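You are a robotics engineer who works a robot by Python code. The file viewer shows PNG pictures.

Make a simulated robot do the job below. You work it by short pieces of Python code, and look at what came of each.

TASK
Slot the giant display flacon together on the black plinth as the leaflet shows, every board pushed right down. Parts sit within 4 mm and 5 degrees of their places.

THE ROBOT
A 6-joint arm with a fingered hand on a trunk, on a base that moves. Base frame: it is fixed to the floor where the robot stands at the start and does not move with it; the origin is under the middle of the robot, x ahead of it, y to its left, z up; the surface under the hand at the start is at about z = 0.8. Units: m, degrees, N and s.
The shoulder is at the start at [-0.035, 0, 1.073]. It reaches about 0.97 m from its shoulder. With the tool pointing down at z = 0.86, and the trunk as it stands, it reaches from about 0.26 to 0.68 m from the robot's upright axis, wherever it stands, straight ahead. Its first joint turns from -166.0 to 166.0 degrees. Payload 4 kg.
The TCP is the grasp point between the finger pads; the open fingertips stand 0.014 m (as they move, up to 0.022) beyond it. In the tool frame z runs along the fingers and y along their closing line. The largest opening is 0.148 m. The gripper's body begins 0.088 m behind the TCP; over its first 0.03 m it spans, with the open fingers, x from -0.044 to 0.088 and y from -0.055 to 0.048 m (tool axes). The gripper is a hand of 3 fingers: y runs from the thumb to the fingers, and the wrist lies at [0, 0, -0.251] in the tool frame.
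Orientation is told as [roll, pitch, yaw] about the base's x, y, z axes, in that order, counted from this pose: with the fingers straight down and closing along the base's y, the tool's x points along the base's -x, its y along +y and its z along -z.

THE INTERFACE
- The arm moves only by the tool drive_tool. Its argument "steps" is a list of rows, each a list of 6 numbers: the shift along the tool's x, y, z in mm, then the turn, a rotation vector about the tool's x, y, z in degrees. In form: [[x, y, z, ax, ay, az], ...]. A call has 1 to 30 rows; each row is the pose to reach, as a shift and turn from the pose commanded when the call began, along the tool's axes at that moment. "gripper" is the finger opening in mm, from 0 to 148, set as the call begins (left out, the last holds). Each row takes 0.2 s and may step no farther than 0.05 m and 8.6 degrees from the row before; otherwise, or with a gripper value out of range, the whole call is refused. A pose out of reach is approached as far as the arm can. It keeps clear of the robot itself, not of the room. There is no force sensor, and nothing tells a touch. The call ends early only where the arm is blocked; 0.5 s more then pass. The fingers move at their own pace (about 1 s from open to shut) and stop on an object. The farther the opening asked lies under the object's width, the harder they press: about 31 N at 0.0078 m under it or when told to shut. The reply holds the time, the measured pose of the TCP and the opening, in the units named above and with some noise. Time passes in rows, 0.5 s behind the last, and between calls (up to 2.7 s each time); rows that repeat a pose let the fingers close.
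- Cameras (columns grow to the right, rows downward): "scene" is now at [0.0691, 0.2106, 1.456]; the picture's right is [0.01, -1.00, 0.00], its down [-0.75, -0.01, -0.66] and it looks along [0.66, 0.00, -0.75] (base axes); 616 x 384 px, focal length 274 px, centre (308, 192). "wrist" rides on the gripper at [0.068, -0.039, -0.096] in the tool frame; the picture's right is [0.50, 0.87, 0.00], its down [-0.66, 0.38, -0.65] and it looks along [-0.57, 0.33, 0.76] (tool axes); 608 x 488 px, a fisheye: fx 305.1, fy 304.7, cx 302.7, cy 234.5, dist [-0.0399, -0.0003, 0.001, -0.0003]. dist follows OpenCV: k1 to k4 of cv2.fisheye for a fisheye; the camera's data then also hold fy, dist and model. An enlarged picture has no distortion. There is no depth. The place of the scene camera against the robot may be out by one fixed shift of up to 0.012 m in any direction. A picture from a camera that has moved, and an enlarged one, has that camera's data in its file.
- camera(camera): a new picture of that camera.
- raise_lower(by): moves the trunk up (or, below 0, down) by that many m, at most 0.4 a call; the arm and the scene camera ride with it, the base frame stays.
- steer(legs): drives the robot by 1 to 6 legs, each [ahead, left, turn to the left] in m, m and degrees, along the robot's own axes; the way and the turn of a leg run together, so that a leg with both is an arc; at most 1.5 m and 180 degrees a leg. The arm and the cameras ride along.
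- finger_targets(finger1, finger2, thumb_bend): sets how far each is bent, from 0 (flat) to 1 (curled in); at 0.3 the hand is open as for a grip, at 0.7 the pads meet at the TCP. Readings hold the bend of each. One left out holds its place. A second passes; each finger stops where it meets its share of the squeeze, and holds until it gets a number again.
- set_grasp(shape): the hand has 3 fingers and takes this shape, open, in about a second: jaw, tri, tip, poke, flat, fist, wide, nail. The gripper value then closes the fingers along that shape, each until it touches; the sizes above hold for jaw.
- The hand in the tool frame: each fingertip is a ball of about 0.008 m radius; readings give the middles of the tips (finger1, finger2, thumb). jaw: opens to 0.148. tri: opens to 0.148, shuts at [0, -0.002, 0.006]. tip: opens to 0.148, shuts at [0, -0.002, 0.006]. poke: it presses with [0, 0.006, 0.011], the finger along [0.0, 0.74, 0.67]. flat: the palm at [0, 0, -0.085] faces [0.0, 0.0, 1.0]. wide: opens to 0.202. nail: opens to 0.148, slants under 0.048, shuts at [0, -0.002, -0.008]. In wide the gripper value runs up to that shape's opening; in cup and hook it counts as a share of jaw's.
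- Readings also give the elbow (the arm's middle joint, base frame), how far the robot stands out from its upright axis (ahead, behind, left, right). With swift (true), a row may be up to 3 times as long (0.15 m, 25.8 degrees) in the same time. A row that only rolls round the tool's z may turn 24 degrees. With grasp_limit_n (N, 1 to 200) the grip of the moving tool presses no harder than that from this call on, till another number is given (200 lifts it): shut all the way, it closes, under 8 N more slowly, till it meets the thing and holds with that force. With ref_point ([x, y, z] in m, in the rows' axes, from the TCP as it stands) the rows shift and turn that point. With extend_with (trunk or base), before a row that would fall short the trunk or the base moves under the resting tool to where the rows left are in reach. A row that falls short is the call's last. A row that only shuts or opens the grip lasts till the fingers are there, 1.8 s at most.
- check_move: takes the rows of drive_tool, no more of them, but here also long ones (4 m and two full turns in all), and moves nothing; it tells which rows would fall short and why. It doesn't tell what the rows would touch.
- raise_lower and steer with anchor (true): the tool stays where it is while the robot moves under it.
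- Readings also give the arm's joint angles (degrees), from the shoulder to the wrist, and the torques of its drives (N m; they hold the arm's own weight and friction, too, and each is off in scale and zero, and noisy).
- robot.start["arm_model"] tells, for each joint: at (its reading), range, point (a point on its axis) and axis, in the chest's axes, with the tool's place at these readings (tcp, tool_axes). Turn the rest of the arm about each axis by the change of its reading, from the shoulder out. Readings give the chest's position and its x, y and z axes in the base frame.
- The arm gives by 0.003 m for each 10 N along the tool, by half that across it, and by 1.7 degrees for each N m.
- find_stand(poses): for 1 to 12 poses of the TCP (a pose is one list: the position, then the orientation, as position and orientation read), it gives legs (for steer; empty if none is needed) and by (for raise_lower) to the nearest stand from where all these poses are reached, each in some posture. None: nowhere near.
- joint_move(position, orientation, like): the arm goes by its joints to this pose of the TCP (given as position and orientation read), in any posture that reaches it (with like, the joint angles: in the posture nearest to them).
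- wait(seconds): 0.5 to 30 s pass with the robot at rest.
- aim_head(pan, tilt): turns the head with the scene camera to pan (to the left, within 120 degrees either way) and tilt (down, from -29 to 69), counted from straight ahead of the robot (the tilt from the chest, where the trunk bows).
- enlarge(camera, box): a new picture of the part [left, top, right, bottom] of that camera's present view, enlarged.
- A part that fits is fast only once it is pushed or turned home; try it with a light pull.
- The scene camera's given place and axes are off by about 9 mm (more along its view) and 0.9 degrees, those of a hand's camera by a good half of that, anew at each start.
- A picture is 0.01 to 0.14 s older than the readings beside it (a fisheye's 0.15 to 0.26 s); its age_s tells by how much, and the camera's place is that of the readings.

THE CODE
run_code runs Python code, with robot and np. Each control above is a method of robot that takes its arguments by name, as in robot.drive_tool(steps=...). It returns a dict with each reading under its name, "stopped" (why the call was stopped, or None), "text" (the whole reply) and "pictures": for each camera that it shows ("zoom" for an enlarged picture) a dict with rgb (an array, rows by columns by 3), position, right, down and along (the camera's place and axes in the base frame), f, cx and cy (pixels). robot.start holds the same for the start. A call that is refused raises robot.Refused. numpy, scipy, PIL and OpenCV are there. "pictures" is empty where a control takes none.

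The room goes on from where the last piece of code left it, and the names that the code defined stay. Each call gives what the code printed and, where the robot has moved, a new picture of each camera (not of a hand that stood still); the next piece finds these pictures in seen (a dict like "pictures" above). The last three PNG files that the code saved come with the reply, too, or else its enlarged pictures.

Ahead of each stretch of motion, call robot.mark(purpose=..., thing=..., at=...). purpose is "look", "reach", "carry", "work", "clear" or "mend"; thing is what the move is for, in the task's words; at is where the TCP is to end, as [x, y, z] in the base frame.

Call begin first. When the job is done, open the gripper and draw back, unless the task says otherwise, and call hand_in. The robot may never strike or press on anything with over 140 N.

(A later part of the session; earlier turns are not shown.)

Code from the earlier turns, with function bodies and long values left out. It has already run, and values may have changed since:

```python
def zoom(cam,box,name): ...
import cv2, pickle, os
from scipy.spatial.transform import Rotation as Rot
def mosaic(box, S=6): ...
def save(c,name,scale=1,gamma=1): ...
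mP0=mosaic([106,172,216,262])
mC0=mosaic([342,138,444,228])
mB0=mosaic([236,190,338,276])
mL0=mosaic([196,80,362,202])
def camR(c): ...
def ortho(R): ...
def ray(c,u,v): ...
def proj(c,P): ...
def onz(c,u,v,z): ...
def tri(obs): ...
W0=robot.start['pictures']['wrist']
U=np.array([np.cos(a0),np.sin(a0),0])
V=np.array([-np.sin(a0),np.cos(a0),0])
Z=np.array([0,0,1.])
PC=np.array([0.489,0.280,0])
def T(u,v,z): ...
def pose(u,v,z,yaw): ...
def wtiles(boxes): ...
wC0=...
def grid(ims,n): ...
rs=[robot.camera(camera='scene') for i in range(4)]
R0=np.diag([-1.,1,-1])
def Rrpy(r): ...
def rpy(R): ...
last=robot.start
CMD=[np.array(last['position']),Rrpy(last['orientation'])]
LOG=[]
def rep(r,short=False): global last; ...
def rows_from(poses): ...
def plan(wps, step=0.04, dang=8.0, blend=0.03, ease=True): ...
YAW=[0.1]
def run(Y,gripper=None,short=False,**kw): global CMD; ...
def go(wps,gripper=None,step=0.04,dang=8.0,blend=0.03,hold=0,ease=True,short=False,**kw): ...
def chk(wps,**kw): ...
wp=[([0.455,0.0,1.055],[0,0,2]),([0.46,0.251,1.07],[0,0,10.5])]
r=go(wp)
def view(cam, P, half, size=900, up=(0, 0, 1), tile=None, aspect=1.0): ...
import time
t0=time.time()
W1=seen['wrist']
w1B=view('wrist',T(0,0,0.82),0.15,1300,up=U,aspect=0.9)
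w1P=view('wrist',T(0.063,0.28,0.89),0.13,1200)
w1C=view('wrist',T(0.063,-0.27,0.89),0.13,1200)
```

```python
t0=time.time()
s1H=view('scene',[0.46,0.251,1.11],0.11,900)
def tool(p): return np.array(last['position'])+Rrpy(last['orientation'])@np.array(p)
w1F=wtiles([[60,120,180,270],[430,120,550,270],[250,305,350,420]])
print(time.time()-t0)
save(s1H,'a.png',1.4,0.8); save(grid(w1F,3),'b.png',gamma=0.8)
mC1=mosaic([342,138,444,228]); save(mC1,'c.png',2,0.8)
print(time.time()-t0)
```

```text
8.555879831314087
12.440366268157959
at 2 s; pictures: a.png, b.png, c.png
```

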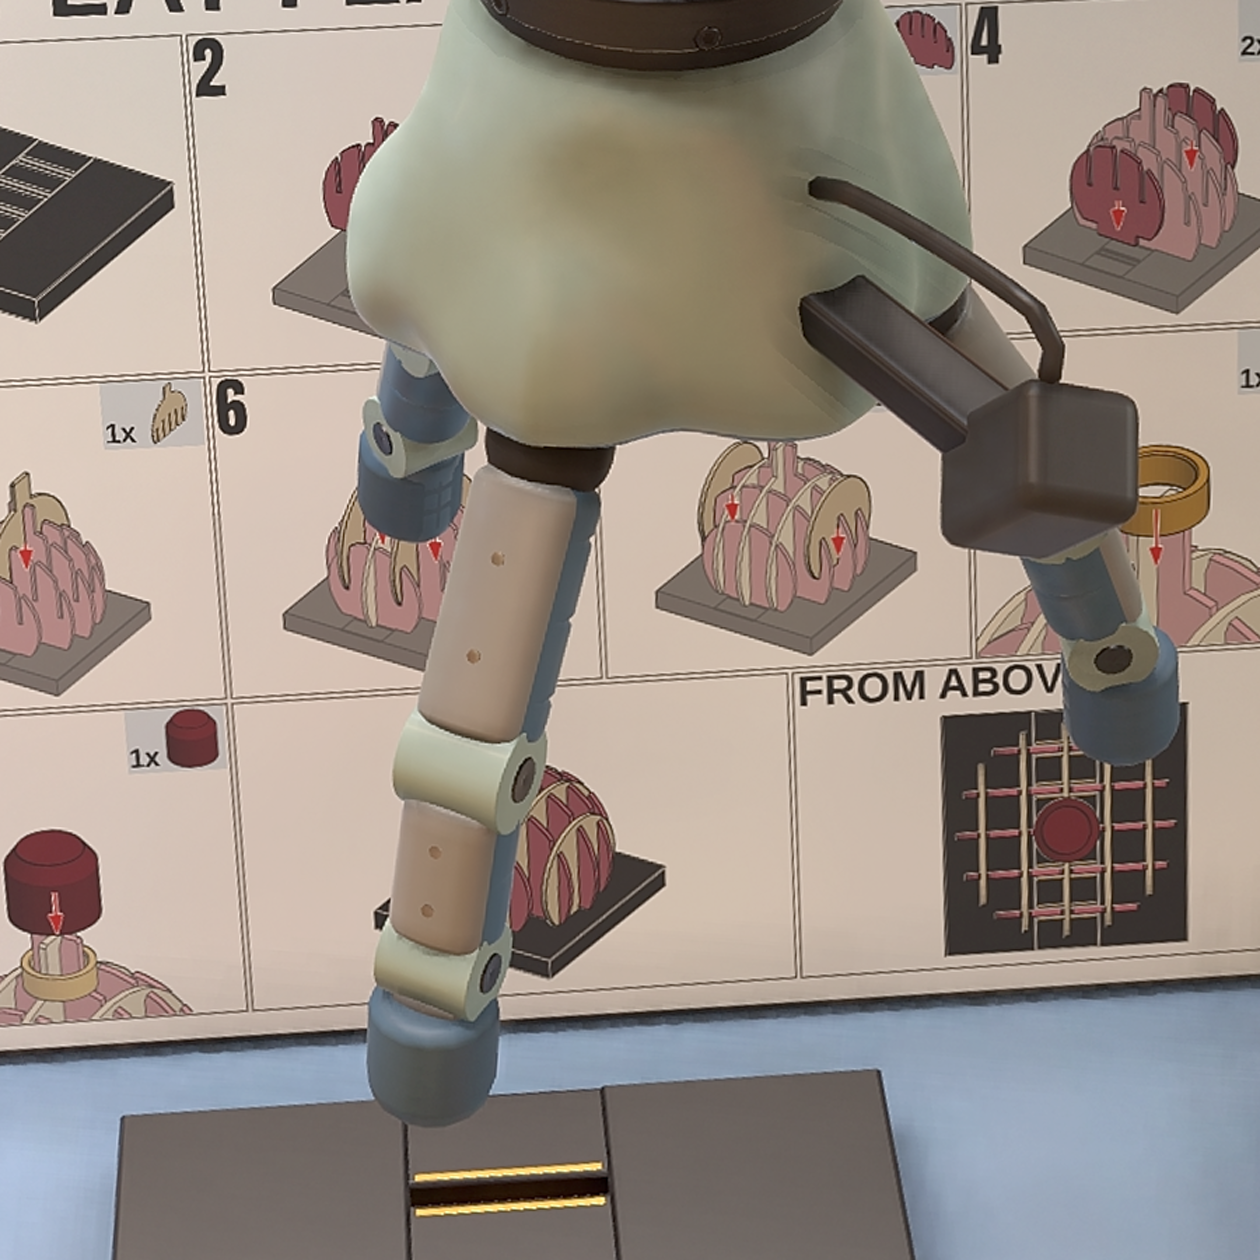

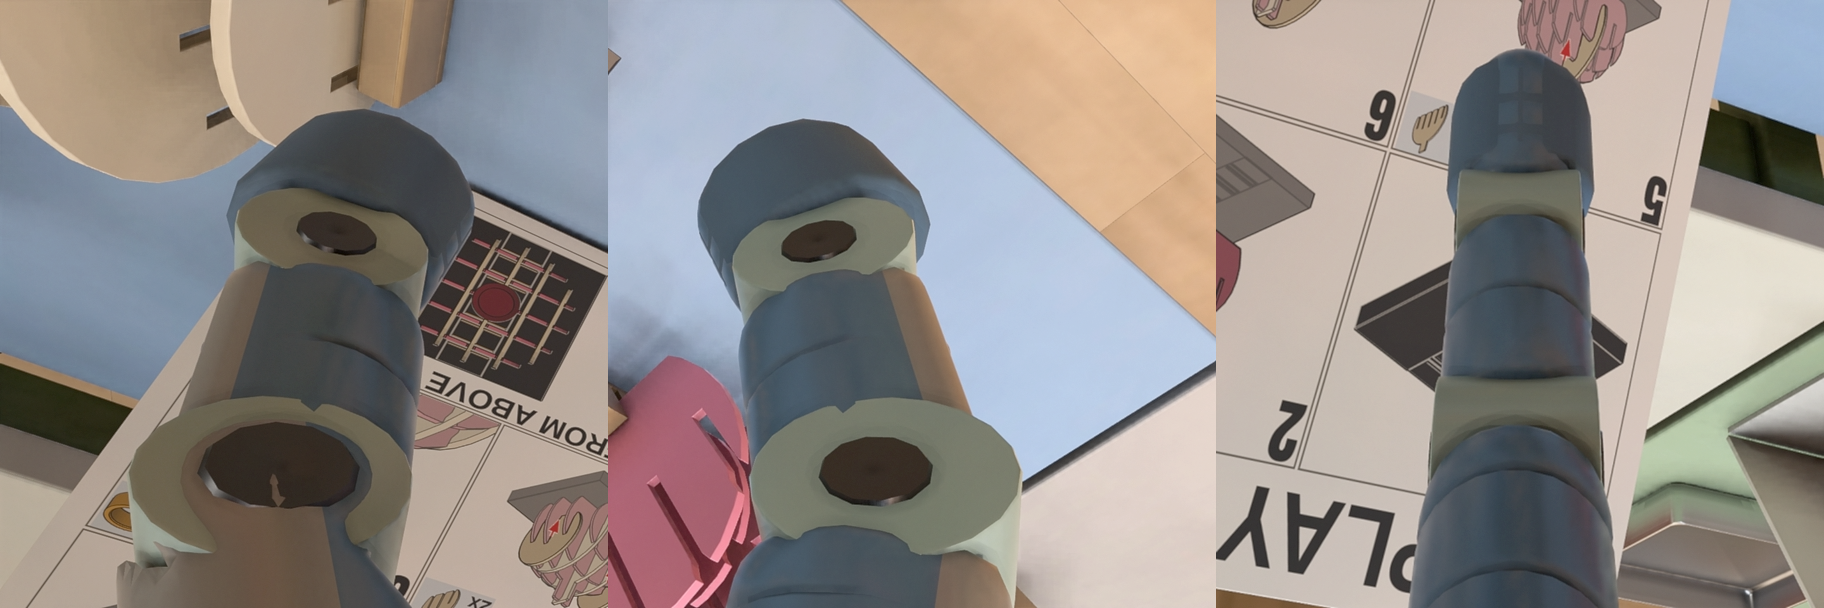

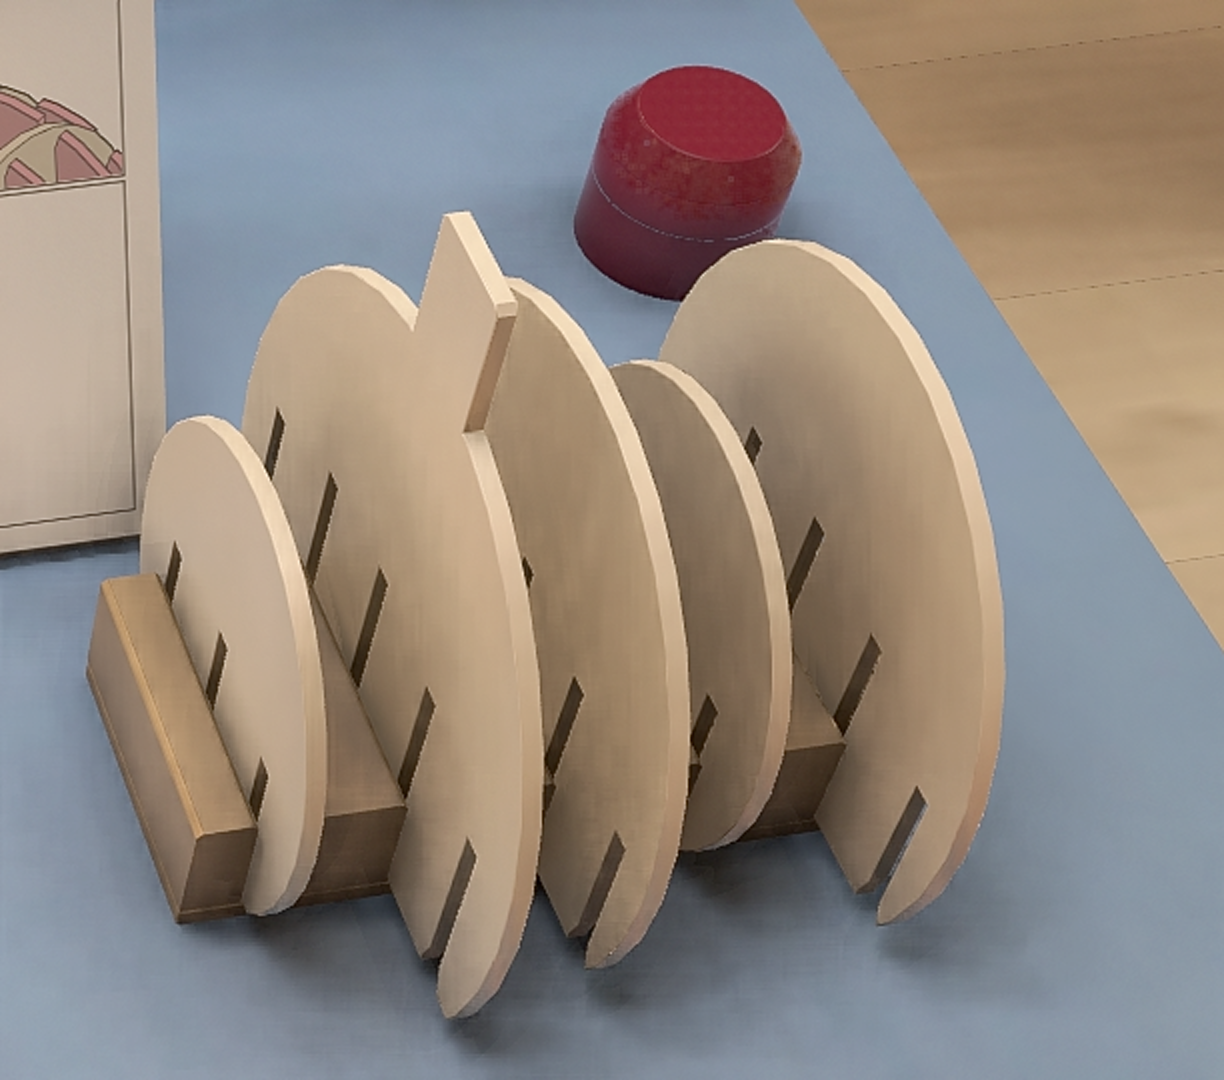

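```python
from scipy.optimize import least_squares
# every view: which camera, nominal camera axes R0, station id
def tag(c,cam,st,tcp=None):
    c['cam']=cam; c['st']=st
    if 'R0' not in c: c['R0']=ortho(camR(c))
    if tcp is not None: c['tcp']=tcp
    return c
tcp0=(np.array(robot.start['position']),Rrpy(robot.start['orientation'])); tcp1=w1B['tcp']
for c in (mB0,mP0,mC0,mC1,mL0): tag(c,'scene','s0')
tag(s1H,'scene','s0')
for c in wC0: tag(c,'wrist','w0',tcp0)
for c in [w1B,w1P,w1C]+w1F: tag(c,'wrist','w1',tcp1)
OBS={}
def ob(name,c,u,v,s=1): OBS.setdefault(name,[]).append((c,u/s,v/s))
def obl(names,c,pts,s=1,off=(0,0)):
    for n,p in zip(names,pts):
        if p is not None: ob(n,c,p[0]-off[0],p[1]-off[1],s)
gn=[f'g{i}{a}{b}' for i in range(1,6) for a in 'fn' for b in 'LR']
obl(gn,mB0,[(434,207),(636,179),(439,243),(642,215),(448,324),(656,293),(453,362),(662,332),(462,447),(676,415),(468,488),(683,457),(478,578),(698,545),(483,622),(705,589),(494,718),(721,682),(500,765),(729,729)],2)
obl(gn,w1B,[(516,304),(709,289),(515,345),(709,331),(513,434),(710,421),(512,477),(711,465),(510,570),(712,559),(509,615),(713,606),(507,713),(714,706),(506,761),(715,754),(504,864),(716,859),(503,914),(717,910)])
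obl(['g1fR','g1nR'],wC0[5],[(1071,414),(1103,384)],off=(608,0)); obl(['g5nL'],wC0[6],[(202,976)],off=(0,608))
sl=lambda b,idx:[f'{b}s{i}{e}' for i in idx for e in 'fn']
obl(sl('CN',range(1,6)),mC1,[(278,407),(284,421),(330,472),(337,487),(380,568),(387,583),(427,687),(435,704),(467,837),(476,854)],2)
obl(sl('CN',range(1,6)),w1C,[(340,617),(356,625),(442,648),(461,658),(555,709),(576,720),(678,798),(701,810),(806,915),(830,927)])
nk=['CNbn','CNbf','CNtu','CNtl']
obl(nk,mC1,[(463,433),(414,331),(495,304),(497,318)],2); obl(nk,w1C,[(631,544),(504,474),(628,392),(636,405)]); obl(nk,wC0[3],[(979,882),None,(989,1075),(993,1058)],off=(608,608))
nk=['CNbnR','CNtuR','CNtlR']
obl(nk,mC1,[(484,430),(515,301),(517,315)],2); obl(nk,w1C,[(647,533),(645,382),(652,394)]); obl(nk,wC0[3],[(955,878),(967,1072),(971,1056)],off=(608,608))
obl(sl('CS1',[2,3,4]),mC1,[(175,541),(180,555),(219,632),(227,647),(261,758),(268,773)],2); obl(sl('CS1',[2,3,4]),w1C,[(338,793),(356,803),(449,856),(470,868),(572,956),(594,969)])
obl(sl('CM2',[4,5])+['CM2tip'],mC1,[(871,634),(881,650),(917,787),(927,804),(879,925)],2); obl(sl('CM2',[4,5])+['CM2tip'],w1C,[(938,535),(960,545),(1049,637),(1071,649),(1049,763)])
obl(sl('PM2',range(1,6))+['PM2bn','PRnr'],mP0,[(1075,240),(1071,256),(1040,315),(1036,333),(1021,425),(1017,443),(1011,565),(1006,585),(1016,741),(1010,762),(1077,880),(1187,785)],2)
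obl(sl('PM2',range(1,6))+['PM2bn','PRnr'],w1P,[(966,721),(943,728),(835,715),(811,722),(691,748),(665,756),(538,811),(511,820),(383,915),(355,924),(360,1075),(541,1132)])
ob('Bbr',mB0,930,55,2);ob('Bbr',wC0[5],114,412);ob('Bbr',w1B,1023,164)
ob('Bfl',mB0,133,944,2);ob('Bfl',wC0[6],456,368);ob('Bfl',w1B,173,1039)
ob('Bbl',mB0,106,165,2);ob('Bbl',w1B,234,233);ob('Bfr',mB0,1113,786,2);ob('Bfr',w1B,1089,1037)
ob('cap',mC1,712,113,2);ob('cap',wC0[4],264,380);ob('cap',w1C,468,217)
ob('CRnl',mC1,180,923,2);ob('CRnl',w1C,558,1144)
ob('ring',mP0,808,196,2);ob('ring',w1P,1002,594)
tips1=np.array(last['fingertips'])
HOBS=[(w1F[0],337,232,2,+1,0),(w1F[1],211,241,0,-1,0),(w1F[1],268,471,0,-1,1),(w1F[0],279,466,2,+1,1),
      (s1H,524/1.4,778/1.4,0,-1,1),(s1H,491/1.4,973/1.4,0,-1,0),(s1H,1113/1.4,659/1.4,2,1,0),(s1H,382/1.4,438/1.4,1,-1,0),
      (mC0,877/2,268/2,1,-1,0),(mC0,977/2,174/2,1,-1,1)]
HT=[tcp1]*8+[tcp0]*2
PH=np.radians([30,150,270])
CAL={'scene':np.zeros(6),'wrist':np.zeros(6)}; STN={}
def corr(c,cal=None,stn=None):
    cal=CAL if cal is None else cal; stn=STN if stn is None else stn
    e=cal[c['cam']]; Rn=c['R0']; dR=Rn@Rot.from_rotvec(np.radians(e[3:])).as_matrix()@Rn.T
    pos=c['position']+Rn@e[:3]/1000
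    s=stn.get(c.get('st'))
    if s is not None: pos=pos+s[:3]/1000; dR=Rot.from_rotvec(np.radians(s[3:])).as_matrix()@dR
    o=dict(c); o['position']=pos
    for k in('right','down','along'): o[k]=dR@c[k]
    return o
def ang(c,u,v,P):
    d=ray(c,u,v); q=P-c['position']; q=q/np.linalg.norm(q)
    a=np.cross(d,c['down']);a/=np.linalg.norm(a);b=np.cross(d,a)
    return np.array([q@a,q@b])
SIG={'scene':0.0005,'wrist':0.0006}
PTS={}
def BA(stsig,verbose=True):
    global CAL,STN,HP
    sts=list(stsig); names=[n for n in OBS if len({o[0]['st'] for o in OBS[n]})>1]
    views={id(o[0]):o[0] for n in names for o in OBS[n]}; views.update({id(h[0]):h[0] for h in HOBS})
    def unpack(x):
        return {'scene':x[:6],'wrist':x[6:12]},{s:x[18+6*i:24+6*i] for i,s in enumerate(sts)},x[12:18].reshape(2,3)
    def res(x,out=False):
        cal,stn,hp=unpack(x); cc={k:corr(v,cal,stn) for k,v in views.items()}; r=[];info={}
        for n in names:
            ob_=[(cc[id(c)],u,v) for c,u,v in OBS[n]]; P,_=tri(ob_)
            e=np.concatenate([ang(c,u,v,P)/SIG[c['cam']] for c,u,v in ob_]); r.append(e); info[n]=(P,e)
        for k,((c,u,v,fi,sg,j),tc) in enumerate(zip(HOBS,HT)):
            er=np.array([np.cos(PH[fi]),np.sin(PH[fi]),0]);et=np.array([-er[1],er[0],0])
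            p=tips1[fi]+(hp[j,0]*er+sg*hp[j,1]*et+hp[j,2]*Z)/1000
            c2=corr(c,cal,{}) if c['cam']=='wrist' else cc[id(c)]
            P=tc[0]+tc[1]@p; D=np.linalg.norm(P-c2['position'])
            e=ang(c2,u,v,P)*D/0.0005; r.append(e); info[f'hand{k}']=(p,e)
        r+=[cal['scene']/[9,9,12,.7,.7,.7],cal['wrist']/[3,3,4,.35,.35,.35],(hp-[[0,9,-17],[-8,11,-45]]).ravel()/[2,3,6,6,3,10]]
        r+=[stn[s]/np.array(stsig[s]) for s in sts]
        return info if out else np.concatenate(r)
    x0=np.r_[CAL['scene'],CAL['wrist'],[0,9,-17,-8,11,-45],np.concatenate([STN.get(s,np.zeros(6)) for s in sts])]
    so=least_squares(res,x0,loss='soft_l1',f_scale=2,diff_step=None,x_scale=1.0)
    CAL,STN,HP=unpack(so.x); info=res(so.x,True)
    sd=np.sqrt(np.diag(np.linalg.inv(so.jac.T@so.jac)))
    print('cost',so.cost,'n',len(so.fun));print('scene',CAL['scene'],sd[:6]);print('wrist',CAL['wrist'],sd[6:12]);print('hand',HP.ravel())
    for s in sts: print(s,STN[s])
    for n,(P,e) in info.items():
        PTS[n]=P
        if verbose or np.abs(e).max()>3: print(n,np.round(P*1000,1),np.round([(P-PC)@U*1000,(P-PC)@V*1000],1),np.round(e,1))
ws=[.4,.4,.4,.05,.05,.05]
BA({'w0':ws,'w1':ws})
```

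```text
cost 46.95420480839302 n 342
scene [-4.7224  8.0939 17.6637 -0.5287 -0.0431 -0.2578] [1.4632 2.8808 2.6103 0.2376 0.1479 0.0944]
wrist [ 2.621  -3.1365 -4.0953  0.9326 -0.0115 -0.0714] [0.4877 2.1246 2.484  0.2133 0.1726 0.0964]
hand [ -3.6085   8.5935 -20.6519 -15.7082   8.8853 -52.6024]
w0 [ 0.6262  0.1875  0.0716  0.0584 -0.0197 -0.0746]
w1 [-0.4819 -0.5122 -0.2009 -0.0698  0.0232  0.039 ]
g1fL [544.6 320.2 819. ] [62.  29.4] [-0.3 -0.2  0.4  0.4]
g1fR [553.6 273.1 818.8] [ 62.3 -18.5] [-0.2 -0.5  0.2  0.6 -0.1 -0.2]
g1nL [533.6 318.  819.7] [50.7 29.2] [-0.2 -0.2  0.3  0.3]
g1nR [542.9 271.2 818.7] [ 51.4 -18.5] [-0.1 -0.5 -0.2  1.1 -0.3  0. ]
g2fL [511.  313.9 819.2] [27.8 29.3] [-0.1 -0.   0.1  0.1]
g2fR [519.4 266.6 820.5] [ 27.4 -18.7] [ 0.   0.  -0.1 -0. ]
g2nL [500.1 311.7 819.8] [16.7 29.1] [-0.1 -0.   0.1  0.1]
g2nR [508.9 264.7 819.9] [ 16.7 -18.7] [-0.1 -0.   0.2  0.1]
g3fL [477.6 307.6 819.4] [-6.2 29.2] [-0.1 -0.1  0.2  0.1]
g3fR [486.4 260.5 819.8] [ -6.1 -18.7] [ 0.1  0.  -0.2 -0.1]
g3nL [466.7 305.4 819.7] [-17.3  29. ] [ 0.2  0.1 -0.3 -0.2]
g3nR [475.6 258.4 819.4] [-17.1 -18.7] [ 0.1  0.  -0.2 -0.1]
g4fL [444.  301.2 819.6] [-40.4  29. ] [ 0.1  0.  -0.1 -0.1]
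g4fR [452.7 254.1 819.9] [-40.4 -18.8] [ 0.2  0.1 -0.4 -0.1]
g4nL [433.2 299.1 819.8] [-51.4  29. ] [-0. -0.  0.  0.]
g4nR [442.2 252.2 819.2] [-51.1 -18.8] [ 0.2  0.1 -0.3 -0.1]
g5fL [410.5 294.9 819.6] [-74.5  29. ] [-0. -0.  0.  0.]
g5fR [419.4 247.9 819.9] [-74.3 -18.9] [ 0.3  0.1 -0.5 -0.2]
g5nL [399.4 292.7 820. ] [-85.8  28.8] [ 0.1 -0.1  0.1 -1.3  0.7 -0.8]
g5nR [408.7 245.8 819.4] [-85.2 -18.9] [ 0.4  0.1 -0.7 -0.2]
CNs1f [652.5  50.  855. ] [ 118.8 -255.9] [ 0.3 -0.4 -0.   0.8]
CNs1n [646.6  49.4 856.3] [ 112.9 -255.4] [ 0.  -0.  -0.   0.1]
CNs2f [619.9  43.3 866.3] [  85.6 -256.6] [-0.1  0.1  0.  -0.3]
CNs2n [613.4  42.8 868.1] [  79.1 -255.8] [-0.1  0.2  0.  -0.4]
CNs3f [588.3  36.1 867.5] [  53.2 -258. ] [-0.4  0.6  0.1 -1.2]
CNs3n [581.3  36.  870.2] [  46.2 -256.8] [-0.4  0.5  0.1 -1.1]
CNs4f [554.4  30.  864.7] [  18.7 -257.7] [ 0.1 -0.1 -0.   0.2]
CNs4n [547.8  29.5 866.6] [  12.2 -257. ] [-0.   0.   0.  -0.1]
CNs5f [520.1  24.3 853.9] [ -16.1 -257.1] [ 0. -0. -0.  0.]
CNs5n [514.   23.6 855.8] [ -22.2 -256.7] [-0.1  0.1  0.  -0.2]
CNbn [568.9  33.2 932. ] [  33.6 -257.2] [ 0.1 -0.1 -0.2 -0.2  0.3 -0.4]
CNbf [600.7  38.7 931.2] [  65.9 -257.6] [ 0.2 -0.4  0.1  0.8]
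CNtu [571.1  33.5 967.9] [  35.8 -257.4] [-0.2  0.1 -0.1 -1.   0.3 -0.7]
CNtl [569.2  33.1 966. ] [  33.8 -257.4] [ 0.1  0.5 -0.7 -1.   0.3 -0.2]
CNbnR [569.5  28.7 932.3] [  33.4 -261.7] [ 0.3 -0.4  0.2  1.6 -0.4  0.8]
CNtuR [571.3  29.5 968.4] [  35.2 -261.3] [-0.1 -0.4  0.4  0.7 -0.2  0. ]
CNtlR [569.4  29.1 966.6] [  33.3 -261.3] [ 0.4  0.3 -0.5  0.3 -0.   0.8]
CS1s2f [613.7  78.6 848. ] [  85.9 -220.8] [ 0.1 -0.1 -0.1  0.2]
CS1s2n [606.8  78.4 850.8] [  79.  -219.7] [-0.3  0.2  0.2 -0.6]
CS1s3f [580.9  72.1 852.7] [  52.5 -221.2] [-0.5  0.4  0.3 -1. ]
CS1s3n [574.3  71.4 854.9] [  45.9 -220.7] [-0.3  0.3  0.2 -0.6]
CS1s4f [547.3  65.6 847.3] [  18.3 -221.4] [-0.1  0.1  0.1 -0.3]
CS1s4n [540.7  65.3 850.2] [  11.7 -220.5] [-0.1  0.1  0.1 -0.1]
CM2s4f [573.9 -75.9 862.2] [  18.6 -365.5] [-0.2  0.3 -0.  -0.5]
CM2s4n [567.1 -75.9 864.2] [  11.9 -364.2] [ 0.1 -0.2  0.   0.3]
CM2s5f [540.5 -82.7 847.8] [ -15.4 -366. ] [-0.3  0.5  0.  -0.8]
CM2s5n [534.1 -82.7 849.4] [ -21.8 -364.8] [ 0.1 -0.2 -0.   0.4]
CM2tip [530.9 -83.7 807.1] [ -25.1 -365.2] [ 0.2 -0.3 -0.1  0.6]
PM2s1f [564.7 530.6 858.9] [120.1 232.6] [ 0.   0.1  0.1 -0.1]
PM2s1n [559.  529.7 859.4] [114.4 232.7] [-0.3 -0.7 -0.6  1. ]
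PM2s2f [531.1 524.8 872.9] [ 86. 233.] [ 0.1  0.3  0.2 -0.4]
PM2s2n [525.6 523.9 873.2] [ 80.4 233.1] [-0.1 -0.2 -0.1  0.3]
PM2s3f [497.2 517.7 877.6] [ 51.3 232.2] [ 0.1  0.3  0.2 -0.4]
PM2s3n [491.5 516.5 878.2] [ 45.5 232.1] [-0.3 -0.6 -0.5  0.9]
PM2s4f [463.3 511.1 874.4] [ 16.9 231.9] [ 0.2  0.4  0.3 -0.6]
PM2s4n [457.8 510.2 874.6] [ 11.3 232. ] [-0.3 -0.5 -0.4  0.8]
PM2s5f [429.9 505.  860.1] [-17.1 232. ] [ 0.3  0.5  0.3 -0.8]
PM2s5n [424.3 504.3 860.4] [-22.7 232.3] [-0.3 -0.5 -0.3  0.7]
PM2bn [421.9 503.4 817.4] [-25.3 231.9] [-0.1 -0.1 -0.1  0.2]
PRnr [458.1 495.4 796.4] [  8.9 217.4] [ 0.3  0.4  0.2 -0.7]
Bbr [592.9 203.4 819.1] [ 88.2 -94.3] [ 0.1 -0.   0.  -0.  -0.2 -0.1]
Bfl [359.6 362.7 818.9] [-112.1  104.9] [ 0.  -0.5  0.  -0.6 -0.4  0.1]
Bbl [557.  399.9 817.8] [ 88.8 105.4] [-0.2 -0.3  0.4  0.4]
Bfr [396.6 166.1 819.2] [-111.6  -95.2] [ 0.1 -0.  -0.1 -0. ]
cap [780.3 -87.8 842.6] [ 219.4 -414.7] [-0.2 -0.6 -0.3  0.1  0.6  0.8]
CRnl [535.7  78.9 798.3] [   9.3 -206.2] [ 0.6 -0.3 -0.6  1. ]
ring [621.1 629.5 810.1] [193.5 319.6] [ 0.6  2.1  1.5 -2.3]
hand0 [  7.7 -78.6 -15.3] [-538.6 -264.9] [-0.6 -1.3]
hand1 [ 72.7  31.9 -14.8] [-454.6 -168.1] [-0.9  1.6]
hand2 [ 62.3  25.6 -46.7] [-465.9 -172.4] [0.  1.2]
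hand3 [  8.  -66.5 -47.2] [-536.1 -253. ] [ 0.2 -2.1]
hand4 [ 62.3  25.6 -46.7] [-465.9 -172.4] [-0.3 -0.5]
hand5 [ 72.7  31.9 -14.8] [-454.6 -168.1] [-0.6 -0.5]
hand6 [  7.7 -78.6 -15.3] [-538.6 -264.9] [0.1 1.4]
hand7 [-62.8  46.6 -14.9] [-585.1 -128.9] [-0.8 -0.7]
hand8 [-62.8  46.6 -14.9] [-585.1 -128.9] [0.9 0.3]
hand9 [-52.2  40.8 -46.8] [-575.7 -136.5] [-0.1 -0. ]
at 2 s; pictures: none, as the robot has not moved
```

```python
def fit_plinth():
    global PC,U,V,A0,ZP
    G=np.array([PTS[n] for n in gn]); c=G.mean(0)
    M=np.array([[ (3-i)*34+(5.55 if a=='f' else -5.55), 23.9 if b=='L' else -23.9] for i in range(1,6) for a in 'fn' for b in 'LR'])
    g=(G-c)[:,:2]*1000; A0=np.degrees(np.arctan2((M[:,0]*g[:,1]-M[:,1]*g[:,0]).sum(),(M*g).sum()))
    a=np.radians(A0); U=np.array([np.cos(a),np.sin(a),0]); V=np.array([-np.sin(a),np.cos(a),0]); PC=np.array([c[0],c[1],0]); ZP=c[2]
    print('plinth',c,A0,'scale',np.sqrt((g**2).sum()/(M**2).sum()))
fit_plinth()
def uv(P): return np.round([(P-PC)@U*1000,(P-PC)@V*1000,P[2]*1000],1)
c=corr(mP0)
for n,p in dict(M1=(355,988),N=(714,967),M2=(1077,880)).items(): print(n,uv(onz(c,p[0]/2,p[1]/2,0.8174)))
def onv(c,u,v,vv):
    d=ray(c,u,v); return c['position']+d*(vv/1000-(c['position']-PC)@V)/(d@V)
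vN=uv(onz(c,357,483.5,0.8174))[1]
for p in [(731,283),(736,266),(686,366),(691,348),(654,484),(659,464),(631,627),(637,606),(627,805),(633,782),(461,99),(445,136),(433,175),(420,212),(507,341),(540,217)]: print(p,uv(onv(c,p[0]/2,p[1]/2,vN)))
def base_pose(r): return np.array(r['robot x, y, heading'])
def steer(legs,**kw):
    global CMD
    b0=base_pose(last); r=robot.steer(legs=legs,**kw); b1=base_pose(r)
    Rz=Rot.from_euler('z',b1[2]-b0[2],degrees=True).as_matrix()
    if not kw.get('anchor'):
        CMD=[np.r_[b1[:2],0]+Rz@(CMD[0]-np.r_[b0[:2],0]),Rz@CMD[1]]; YAW[0]+=b1[2]-b0[2]
    rep(r); print(r['chest axes'],r['stands out']); return r
robot.mark(purpose='reach',thing='pink neck board',at=[0.48,0.589,1.07])
r=steer([[0.022,0.338,0]])
```

```text
plinth [0.4765 0.283  0.8196] 10.683785815742905 scale 1.002717345423466
M1 [-12.9 371.6 817.4]
N [-20.7 299.3 817.4]
M2 [-12.8 226.8 817.4]
(731, 283) [125.9 299.3 866.3]
(736, 266) [131.5 299.3 865.6]
(686, 366) [ 92.3 299.3 878. ]
(691, 348) [ 97.7 299.3 877.5]
(654, 484) [ 58.2 299.3 880.9]
(659, 464) [ 63.7 299.3 880.6]
(631, 627) [ 23.8 299.3 878.1]
(637, 606) [ 29.5 299.3 877.5]
(627, 805) [-10.6 299.3 865.5]
(633, 782) [ -4.9 299.3 865. ]
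(461, 99) [ 77.  299.3 978.8]
(445, 136) [ 65.9 299.3 980.4]
(433, 175) [ 55.8 299.3 980.6]
(420, 212) [ 46.  299.3 981.3]
(507, 341) [ 45.  299.3 944.7]
(540, 217) [ 77.3 299.3 944.3]
t 6.4 stopped None pos [0.4825, 0.5902, 1.0711] ori [0.0, 0.0, 10.4] | cmd [0.487  0.5843 1.07  ] [ 0.   0.  10.1] d(mm) [-4.5  5.9  1.1]
  grip 0.148 bend [0.3, 0.3, 0.3] tips [[0.0715, 0.0411, 0.0059], [-0.0702, 0.041, 0.0058], [-0.0009, -0.0822, 0.0054]]
  q [-29.3, 19.8, 0.0, 78.2, -5.0, 73.5, -70.1] tau [-2.58, -18.17, -1.03, -6.6, -0.07, -0.15, 0.04] base [0.0204, 0.3389, -0.1] chest [-0.0434, 0.3393, 1.0775]
[[0.9857, -0.0015, -0.1686], [0.0015, 1.0, -0.0002], [0.1686, -0.0001, 0.9857]] [0.534, 0.302, 0.334, 0.26]
at 6 s; pictures: scene, wrist
```

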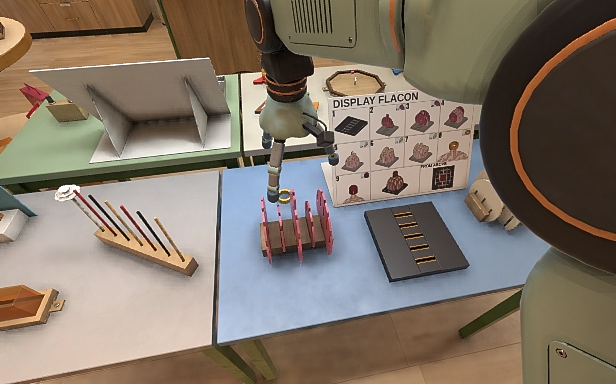

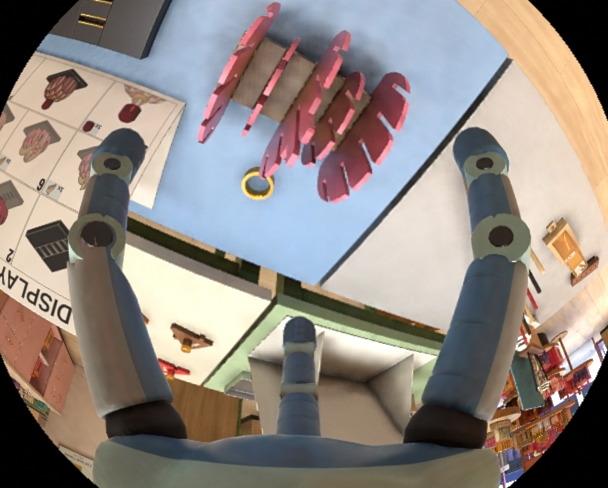

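```python
print(seen['wrist']['position'],seen['wrist']['along'],seen['scene']['position'],seen['scene']['along'],seen['scene']['right'])
print('cam-tcp 0',tcp0[1].T@(W0['position']-tcp0[0]),' 1',tcp1[1].T@(W1['position']-tcp1[0]),' 2',Rrpy(last['orientation']).T@(seen['wrist']['position']-last['position']))
s2B=tag(view('scene',T(0,0,0.82),0.15,1100,aspect=0.8),'scene','s2')
s2P=tag(view('scene',T(0.07,0.30,0.88),0.13,1200),'scene','s2')
w2P=tag(view('wrist',T(0.08,0.30,0.89),0.125,1400,up=U),'wrist','w2')
save(s2B,'a.png',gamma=0.8);save(s2P,'b.png',gamma=0.8);save(w2P,'c.png',gamma=0.8)
```

```text
[0.4229 0.5391 1.1661] [ 0.4982  0.4244 -0.7561] [0.0915 0.5506 1.4559] [ 0.6564  0.0034 -0.7544] [ 0.0054 -1.      0.0002]
cam-tcp 0 [ 0.0694 -0.0397 -0.0969]  1 [ 0.0675 -0.0402 -0.0965]  2 [ 0.0678 -0.0395 -0.095 ]
at 6 s; pictures: a.png, b.png, c.png
```

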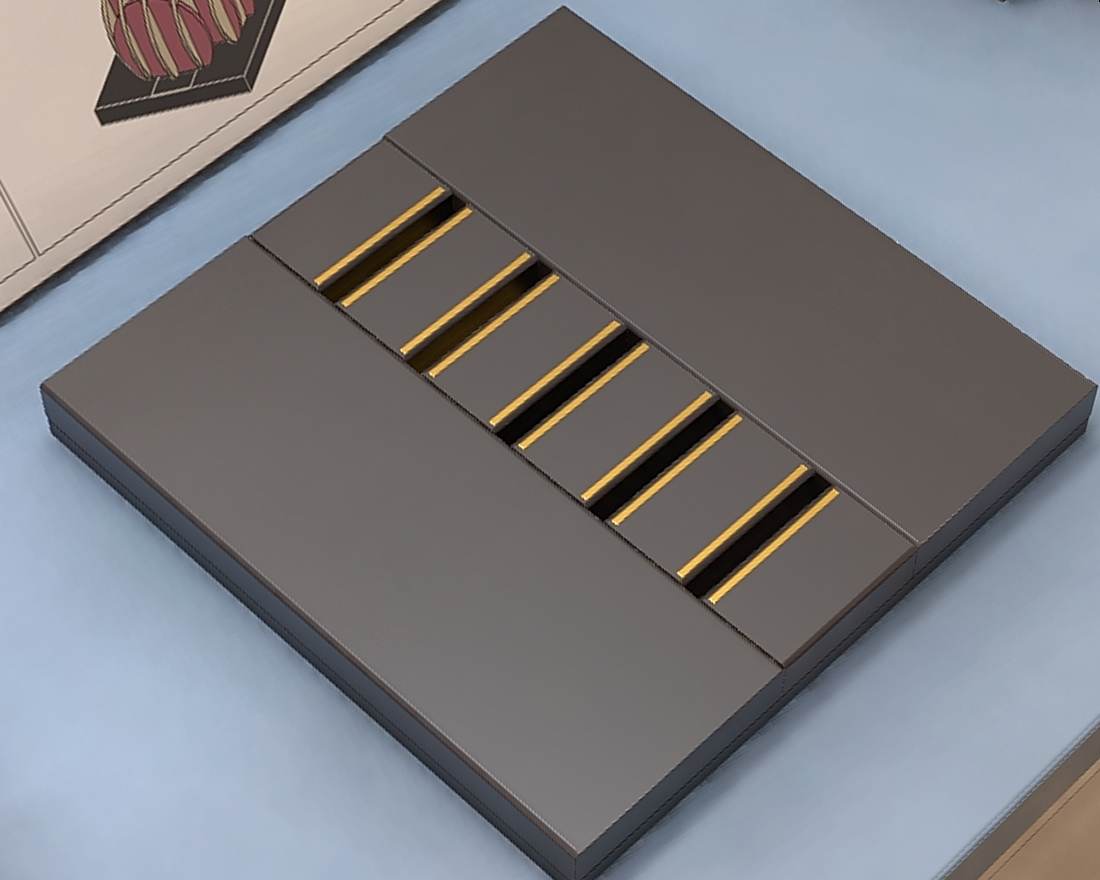

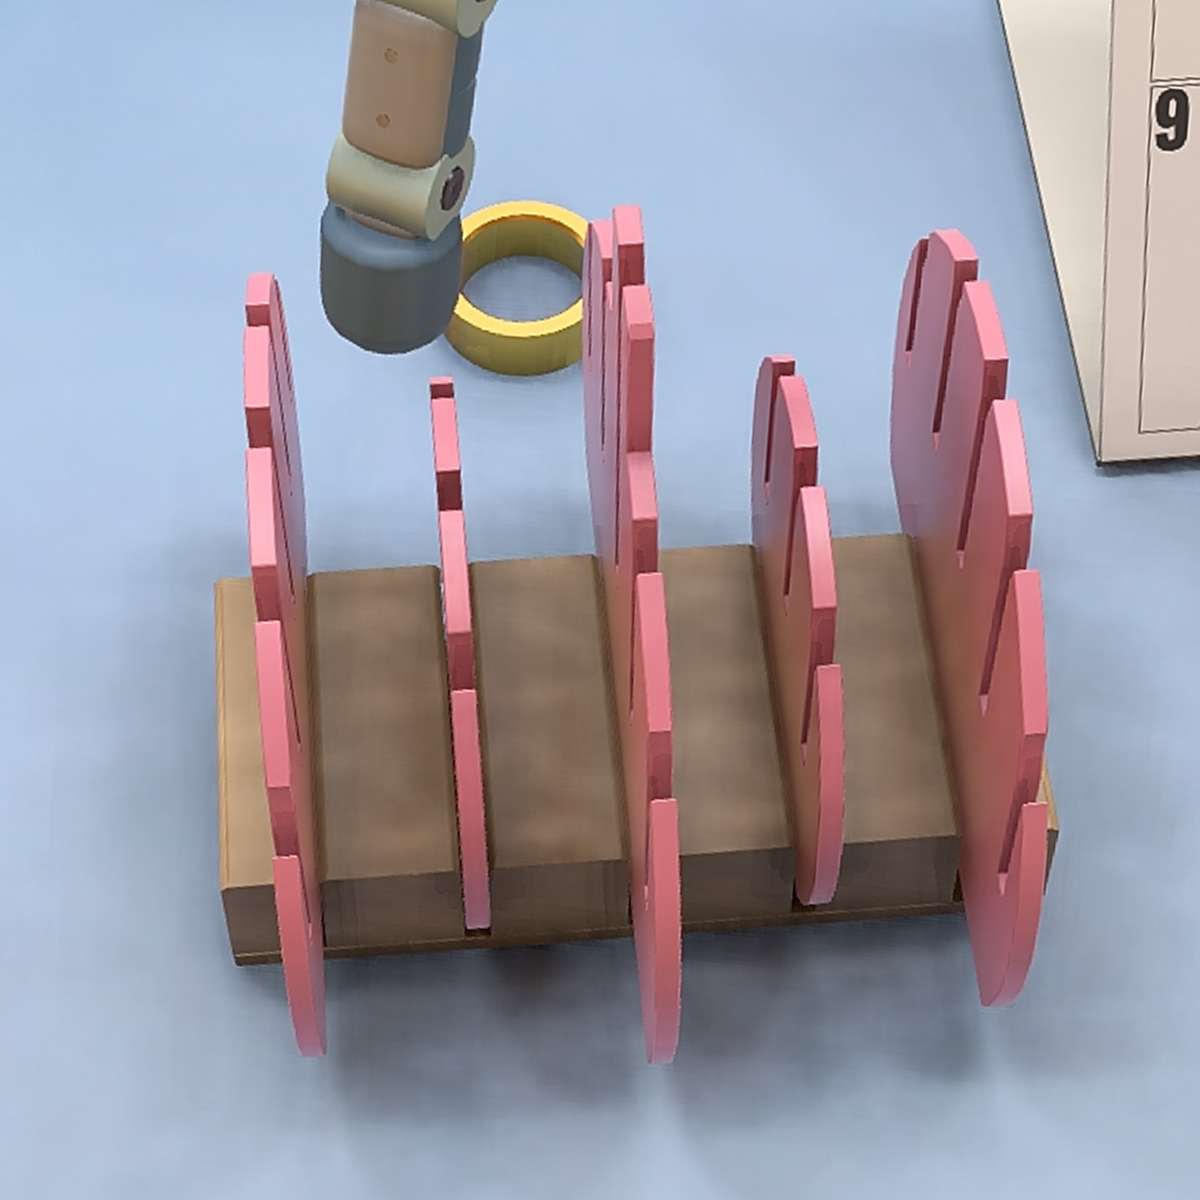

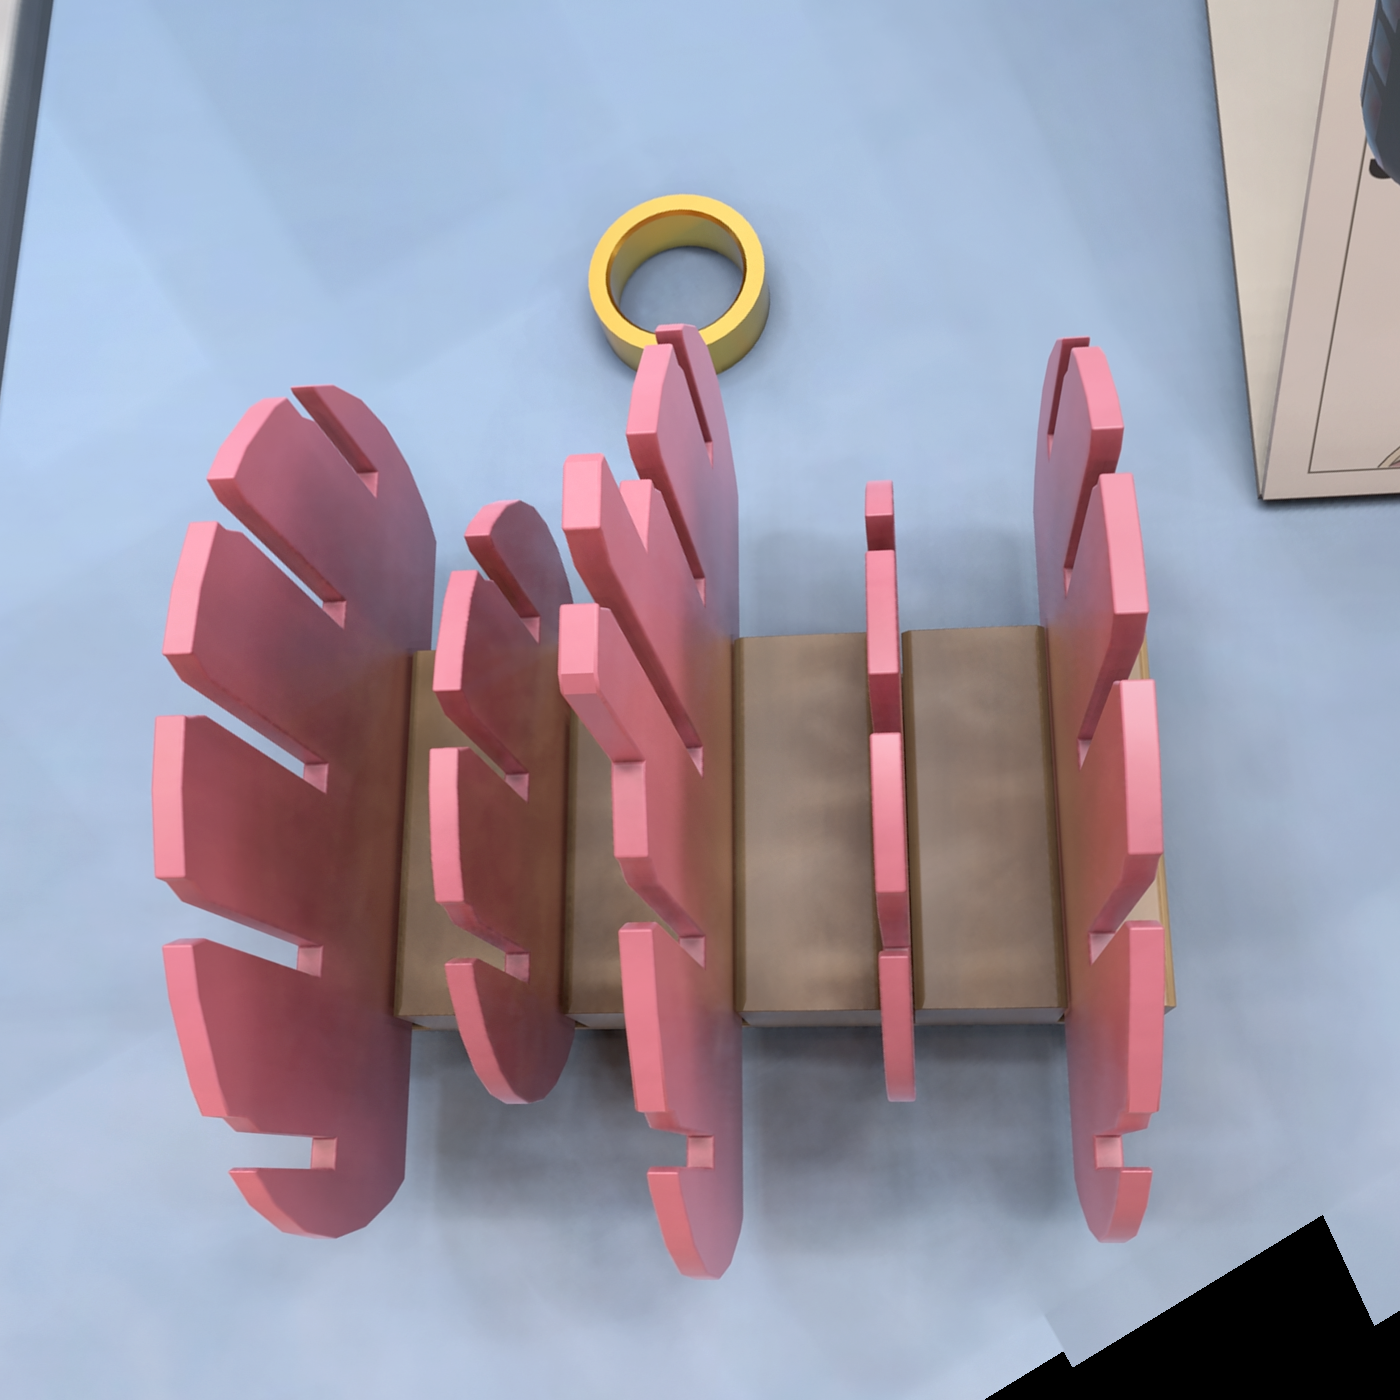

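```python
obl(gn,s2B,[(317,284),(443,188),(344,305),(470,209),(403,353),(529,254),(431,375),(557,276),(492,424),(618,322),(521,447),(647,345),(585,499),(710,393),(614,523),(740,417),(680,575),(805,466),(711,601),(837,490)])
obl(['Bbl','Bbr','Bfr','Bfl'],s2B,[(42,387),(566,6),(1097,385),(577,853)])
def three(n,a,b,c):
    for k,s in enumerate('LR'):
        ob(n+s,mP0,*a[2*k:2*k+2],2); ob(n+s,s2P,*b[2*k:2*k+2]); ob(n+s,w2P,*c[2*k:2*k+2])
three('PNm3f',(418,136,445,136),(616,243,644,242),(563,529,600,528))
three('PNm3n',(405,176,433,175),(622,286,649,285),(560,605,598,604))
three('PNtu',(395,213,422,211),(626,323,654,322),(559,674,597,673))
three('PNnb',(480,343,507,341),(625,453,652,452),(611,763,643,762))
three('PNm4f',(474,408,501,406),(631,519,658,517),(616,857,649,857))
three('PNm4n',(472,463,499,460),(636,574,662,573),(619,925,653,924))
three('PNm5f',(486,620,511,617),(646,732,671,731),(635,1111,665,1111))
three('PNm5n',(502,689,527,686),(651,800,677,799),(647,1170,677,1170))
obl(sl('PN',range(1,6)),mP0,[(736,266),(731,283),(691,348),(686,366),(659,464),(654,484),(637,606),(631,627),(633,782),(627,805)],2)
obl(sl('PN',range(1,6)),w2P,[(712,442),(711,462),(705,580),(704,604),(703,748),(703,776),(705,937),(705,967),(713,1136),(713,1167)])
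three('PM1m3f',(122,329,149,327),(245,407,270,405),(163,654,193,653))
three('PM1m3n',(105,369,133,367),(246,449,272,448),(156,717,186,716))
three('PM1m4f',(88,484,114,482),(251,567,276,566),(155,878,184,877))
three('PM1m4n',(85,540,113,538),(254,622,280,621),(163,943,193,941))
three('PM1m5n',(126,779,152,776),(273,857,298,856),(229,1171,255,1170))
obl(sl('PM1',range(2,6)),mP0,[(345,403),(339,425),(300,520),(294,543),(269,667),(263,691),(261,849),(255,874)],2)
obl(sl('PM1',range(2,6)),w2P,[(346,601),(344,628),(328,764),(327,793),(322,946),(321,976),(336,1137),(335,1169)])
three('PS1m3f',(378,382,402,380),(436,472,460,471),(433,690,461,690))
three('PS1m3n',(365,421,390,419),(439,511,464,510),(431,748,459,747))
three('PS1m4f',(358,541,383,538),(446,633,471,632),(437,902,464,902))
three('PS1m4n',(362,599,387,596),(451,691,476,690),(445,962,472,960))
three('PS2m3f',(754,334,778,332),(793,447,817,446),(868,673,898,673))
three('PS2m3n',(746,371,770,369),(802,488,826,487),(870,734,900,733))
three('PS2m4f',(743,488,768,486),(811,608,836,607),(877,892,906,892))
three('PS2m4n',(748,546,773,543),(817,666,841,665),(880,951,909,951))
three('PM2m3f',(897,231,922,229),(983,359,1008,358),(1114,613,1148,612))
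three('PM2m3n',(889,268,914,266),(992,401,1017,400),(1120,681,1154,680))
three('PM2m4f',(885,378,911,376),(1007,515,1032,514),(1126,853,1161,853))
three('PM2m4n',(887,432,912,430),(1014,571,1039,570),(1129,923,1163,922))
three('PM2m5n',(923,665,947,662),(1023,804,1046,803),(1122,1169,1151,1169))
OBS['ring']=[];ob('ring',w2P,677,271);ob('ring',s2P,524,269)
tight=[.15,.15,.15,.02,.02,.02]
BA({'w0':tight,'w1':tight,'w2':tight,'s2':tight},False)
fit_plinth()
for n in PTS:
    if n[0] in 'PCcrB': print(n,uv(PTS[n]))
```

```text
cost 122.76033879432889 n 786
scene [-6.6679  4.5099 19.1068 -0.9446  0.1528 -0.1924] [0.4074 2.6291 2.4056 0.192  0.0344 0.0246]
wrist [ 2.1489 -2.9102 -3.8925  1.2968  0.1211  0.1603] [0.3841 2.0691 2.4169 0.1565 0.1062 0.0733]
hand [ -3.7457   8.4684 -19.9406 -15.824    8.8899 -52.1823]
w0 [ 0.1754  0.192   0.1234  0.0487 -0.0204 -0.0262]
w1 [-0.1386 -0.3271 -0.2872 -0.0671  0.0204  0.0135]
w2 [-0.0032 -0.0284  0.1272  0.0001 -0.0031  0.0041]
s2 [ 0.0354  0.2396 -0.1002  0.031  -0.0011  0.0342]
plinth [0.4748 0.2824 0.8194] 10.511255714527872 scale 1.0021695178193375
CNs1f [ 130.3 -261.2  853.2]
CNs1n [ 124.4 -260.7  854.6]
CNs2f [  97.1 -261.7  864.9]
CNs2n [  90.5 -260.9  866.8]
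CNs3f [  64.6 -262.9  866.5]
CNs3n [  57.7 -261.7  869.2]
CNs4f [  30.2 -262.5  864. ]
CNs4n [  23.6 -261.8  866.1]
CNs5f [  -4.7 -261.8  853.6]
CNs5n [ -10.7 -261.3  855.5]
CNbn [  45.8 -262.3  930.8]
CNbf [  77.7 -262.5  930.2]
CNtu [  48.2 -262.5  966.7]
CNtl [  46.3 -262.5  964.7]
CNbnR [  45.5 -266.8  931.1]
CNtuR [  47.7 -266.4  967.1]
CNtlR [  45.8 -266.4  965.3]
CS1s2f [  97.3 -225.9  846.7]
CS1s2n [  90.5 -224.8  849.6]
CS1s3f [  63.9 -226.2  851.7]
CS1s3n [  57.3 -225.6  854. ]
CS1s4f [  29.7 -226.3  846.7]
CS1s4n [  23.1 -225.4  849.6]
CM2s4f [  29.8 -370.2  861.4]
CM2s4n [  23.2 -368.8  863.5]
CM2s5f [  -4.3 -370.6  847.3]
CM2s5n [ -10.6 -369.4  849. ]
CM2tip [ -14.3 -369.8  806.7]
PM2s1f [131.9 226.1 858.5]
PM2s1n [126.2 226.2 859. ]
PM2s2f [ 98.1 226.6 872.6]
PM2s2n [ 92.5 226.7 872.9]
PM2s3f [ 63.6 225.9 877.4]
PM2s3n [ 57.8 225.8 878.1]
PM2s4f [ 29.3 225.7 874.5]
PM2s4n [ 23.7 225.9 874.7]
PM2s5f [ -4.7 226.  860.5]
PM2s5n [-10.3 226.3 860.9]
PM2bn [-13.2 225.8 818.1]
PRnr [ 20.6 211.3 796.9]
Bbr [ 99.5 -99.5 818.1]
Bfl [-100.1   99.3  820.3]
Bbl [100.1  99.7 817.1]
Bfr [-99.8 -99.9 819.7]
cap [ 229.8 -419.7  840.4]
CRnl [  20.4 -211.1  797.9]
ring [203.9 313.9 809.1]
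PNm3fL [ 67.2 303.2 979.7]
PNm3fR [ 66.9 298.3 979.7]
PNm3nL [ 56.8 303.2 980.1]
PNm3nR [ 56.7 298.4 979.8]
PNtuL [ 48.  303.2 980. ]
PNtuR [ 47.7 298.3 980.2]
PNnbL [ 45.4 303.2 944.4]
PNnbR [ 45.3 298.3 944.3]
PNm4fL [ 32.4 303.1 941. ]
PNm4fR [ 32.2 298.2 941.1]
PNm4nL [ 23.  303.3 936.5]
PNm4nR [ 23.  298.4 936.4]
PNm5fL [ -2.1 303.2 920.5]
PNm5fR [ -2.3 298.7 920.6]
PNm5nL [-10.7 303.  910.1]
PNm5nR [-10.9 298.3 910.2]
PNs1f [131.2 298.3 864.6]
PNs1n [126.9 298.7 864.2]
PNs2f [ 96.9 298.  877.5]
PNs2n [ 92.1 298.3 877.4]
PNs3f [ 63.2 298.1 880.6]
PNs3n [ 57.9 298.1 880.8]
PNs4f [ 29.2 298.1 877.7]
PNs4n [ 23.7 298.1 878.2]
PNs5f [ -5.  298.3 865.3]
PNs5n [-10.4 298.3 865.5]
PM1m3fL [ 66.4 375.2 938.6]
PM1m3fR [ 66.4 370.4 938.4]
PM1m3nL [ 56.  375.2 939.1]
PM1m3nR [ 56.  370.4 938.8]
PM1m4fL [ 32.2 375.2 933.9]
PM1m4fR [ 32.2 370.6 933.7]
PM1m4nL [ 22.8 375.4 929.2]
PM1m4nR [ 22.9 370.7 928.7]
PM1m5nL [-10.9 375.1 898.5]
PM1m5nR [-10.8 370.5 898.3]
PM1s2f [ 97.  370.  874.2]
PM1s2n [ 91.6 370.4 873.5]
PM1s3f [ 63.  370.  878.1]
PM1s3n [ 57.5 370.  877.7]
PM1s4f [ 29.2 370.3 874.2]
PM1s4n [ 23.7 370.3 873.9]
PM1s5f [ -5.  370.4 860.6]
PM1s5n [-10.7 370.2 860.7]
PS1m3fL [ 66.2 339.3 914. ]
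PS1m3fR [ 65.9 334.5 914.1]
PS1m3nL [ 56.  339.2 914.5]
PS1m3nR [ 55.9 334.4 914.5]
PS1m4fL [ 32.  339.2 906.8]
PS1m4fR [ 31.8 334.4 907. ]
PS1m4nL [ 22.7 339.2 900.4]
PS1m4nR [ 22.7 334.5 900.3]
PS2m3fL [ 66.4 267.2 913.9]
PS2m3fR [ 66.1 262.4 914. ]
PS2m3nL [ 55.8 266.9 914.7]
PS2m3nR [ 55.8 262.2 914.7]
PS2m4fL [ 32.  267.  907.1]
PS2m4fR [ 31.9 262.3 907. ]
PS2m4nL [ 23.1 266.9 900.1]
PS2m4nR [ 23.  262.2 900.1]
PM2m3fL [ 66.7 231.  938.5]
PM2m3fR [ 66.6 226.2 938.4]
PM2m3nL [ 56.1 231.  939.2]
PM2m3nR [ 56.  226.2 939.1]
PM2m4fL [ 32.6 231.  933.9]
PM2m4fR [ 32.5 226.2 933.7]
PM2m4nL [ 23.  230.8 929.2]
PM2m4nR [ 23.  226.1 929. ]
PM2m5nL [-10.6 230.7 898.6]
PM2m5nR [-10.6 226.3 898.4]
at 6 s; pictures: none, as the robot has not moved
```

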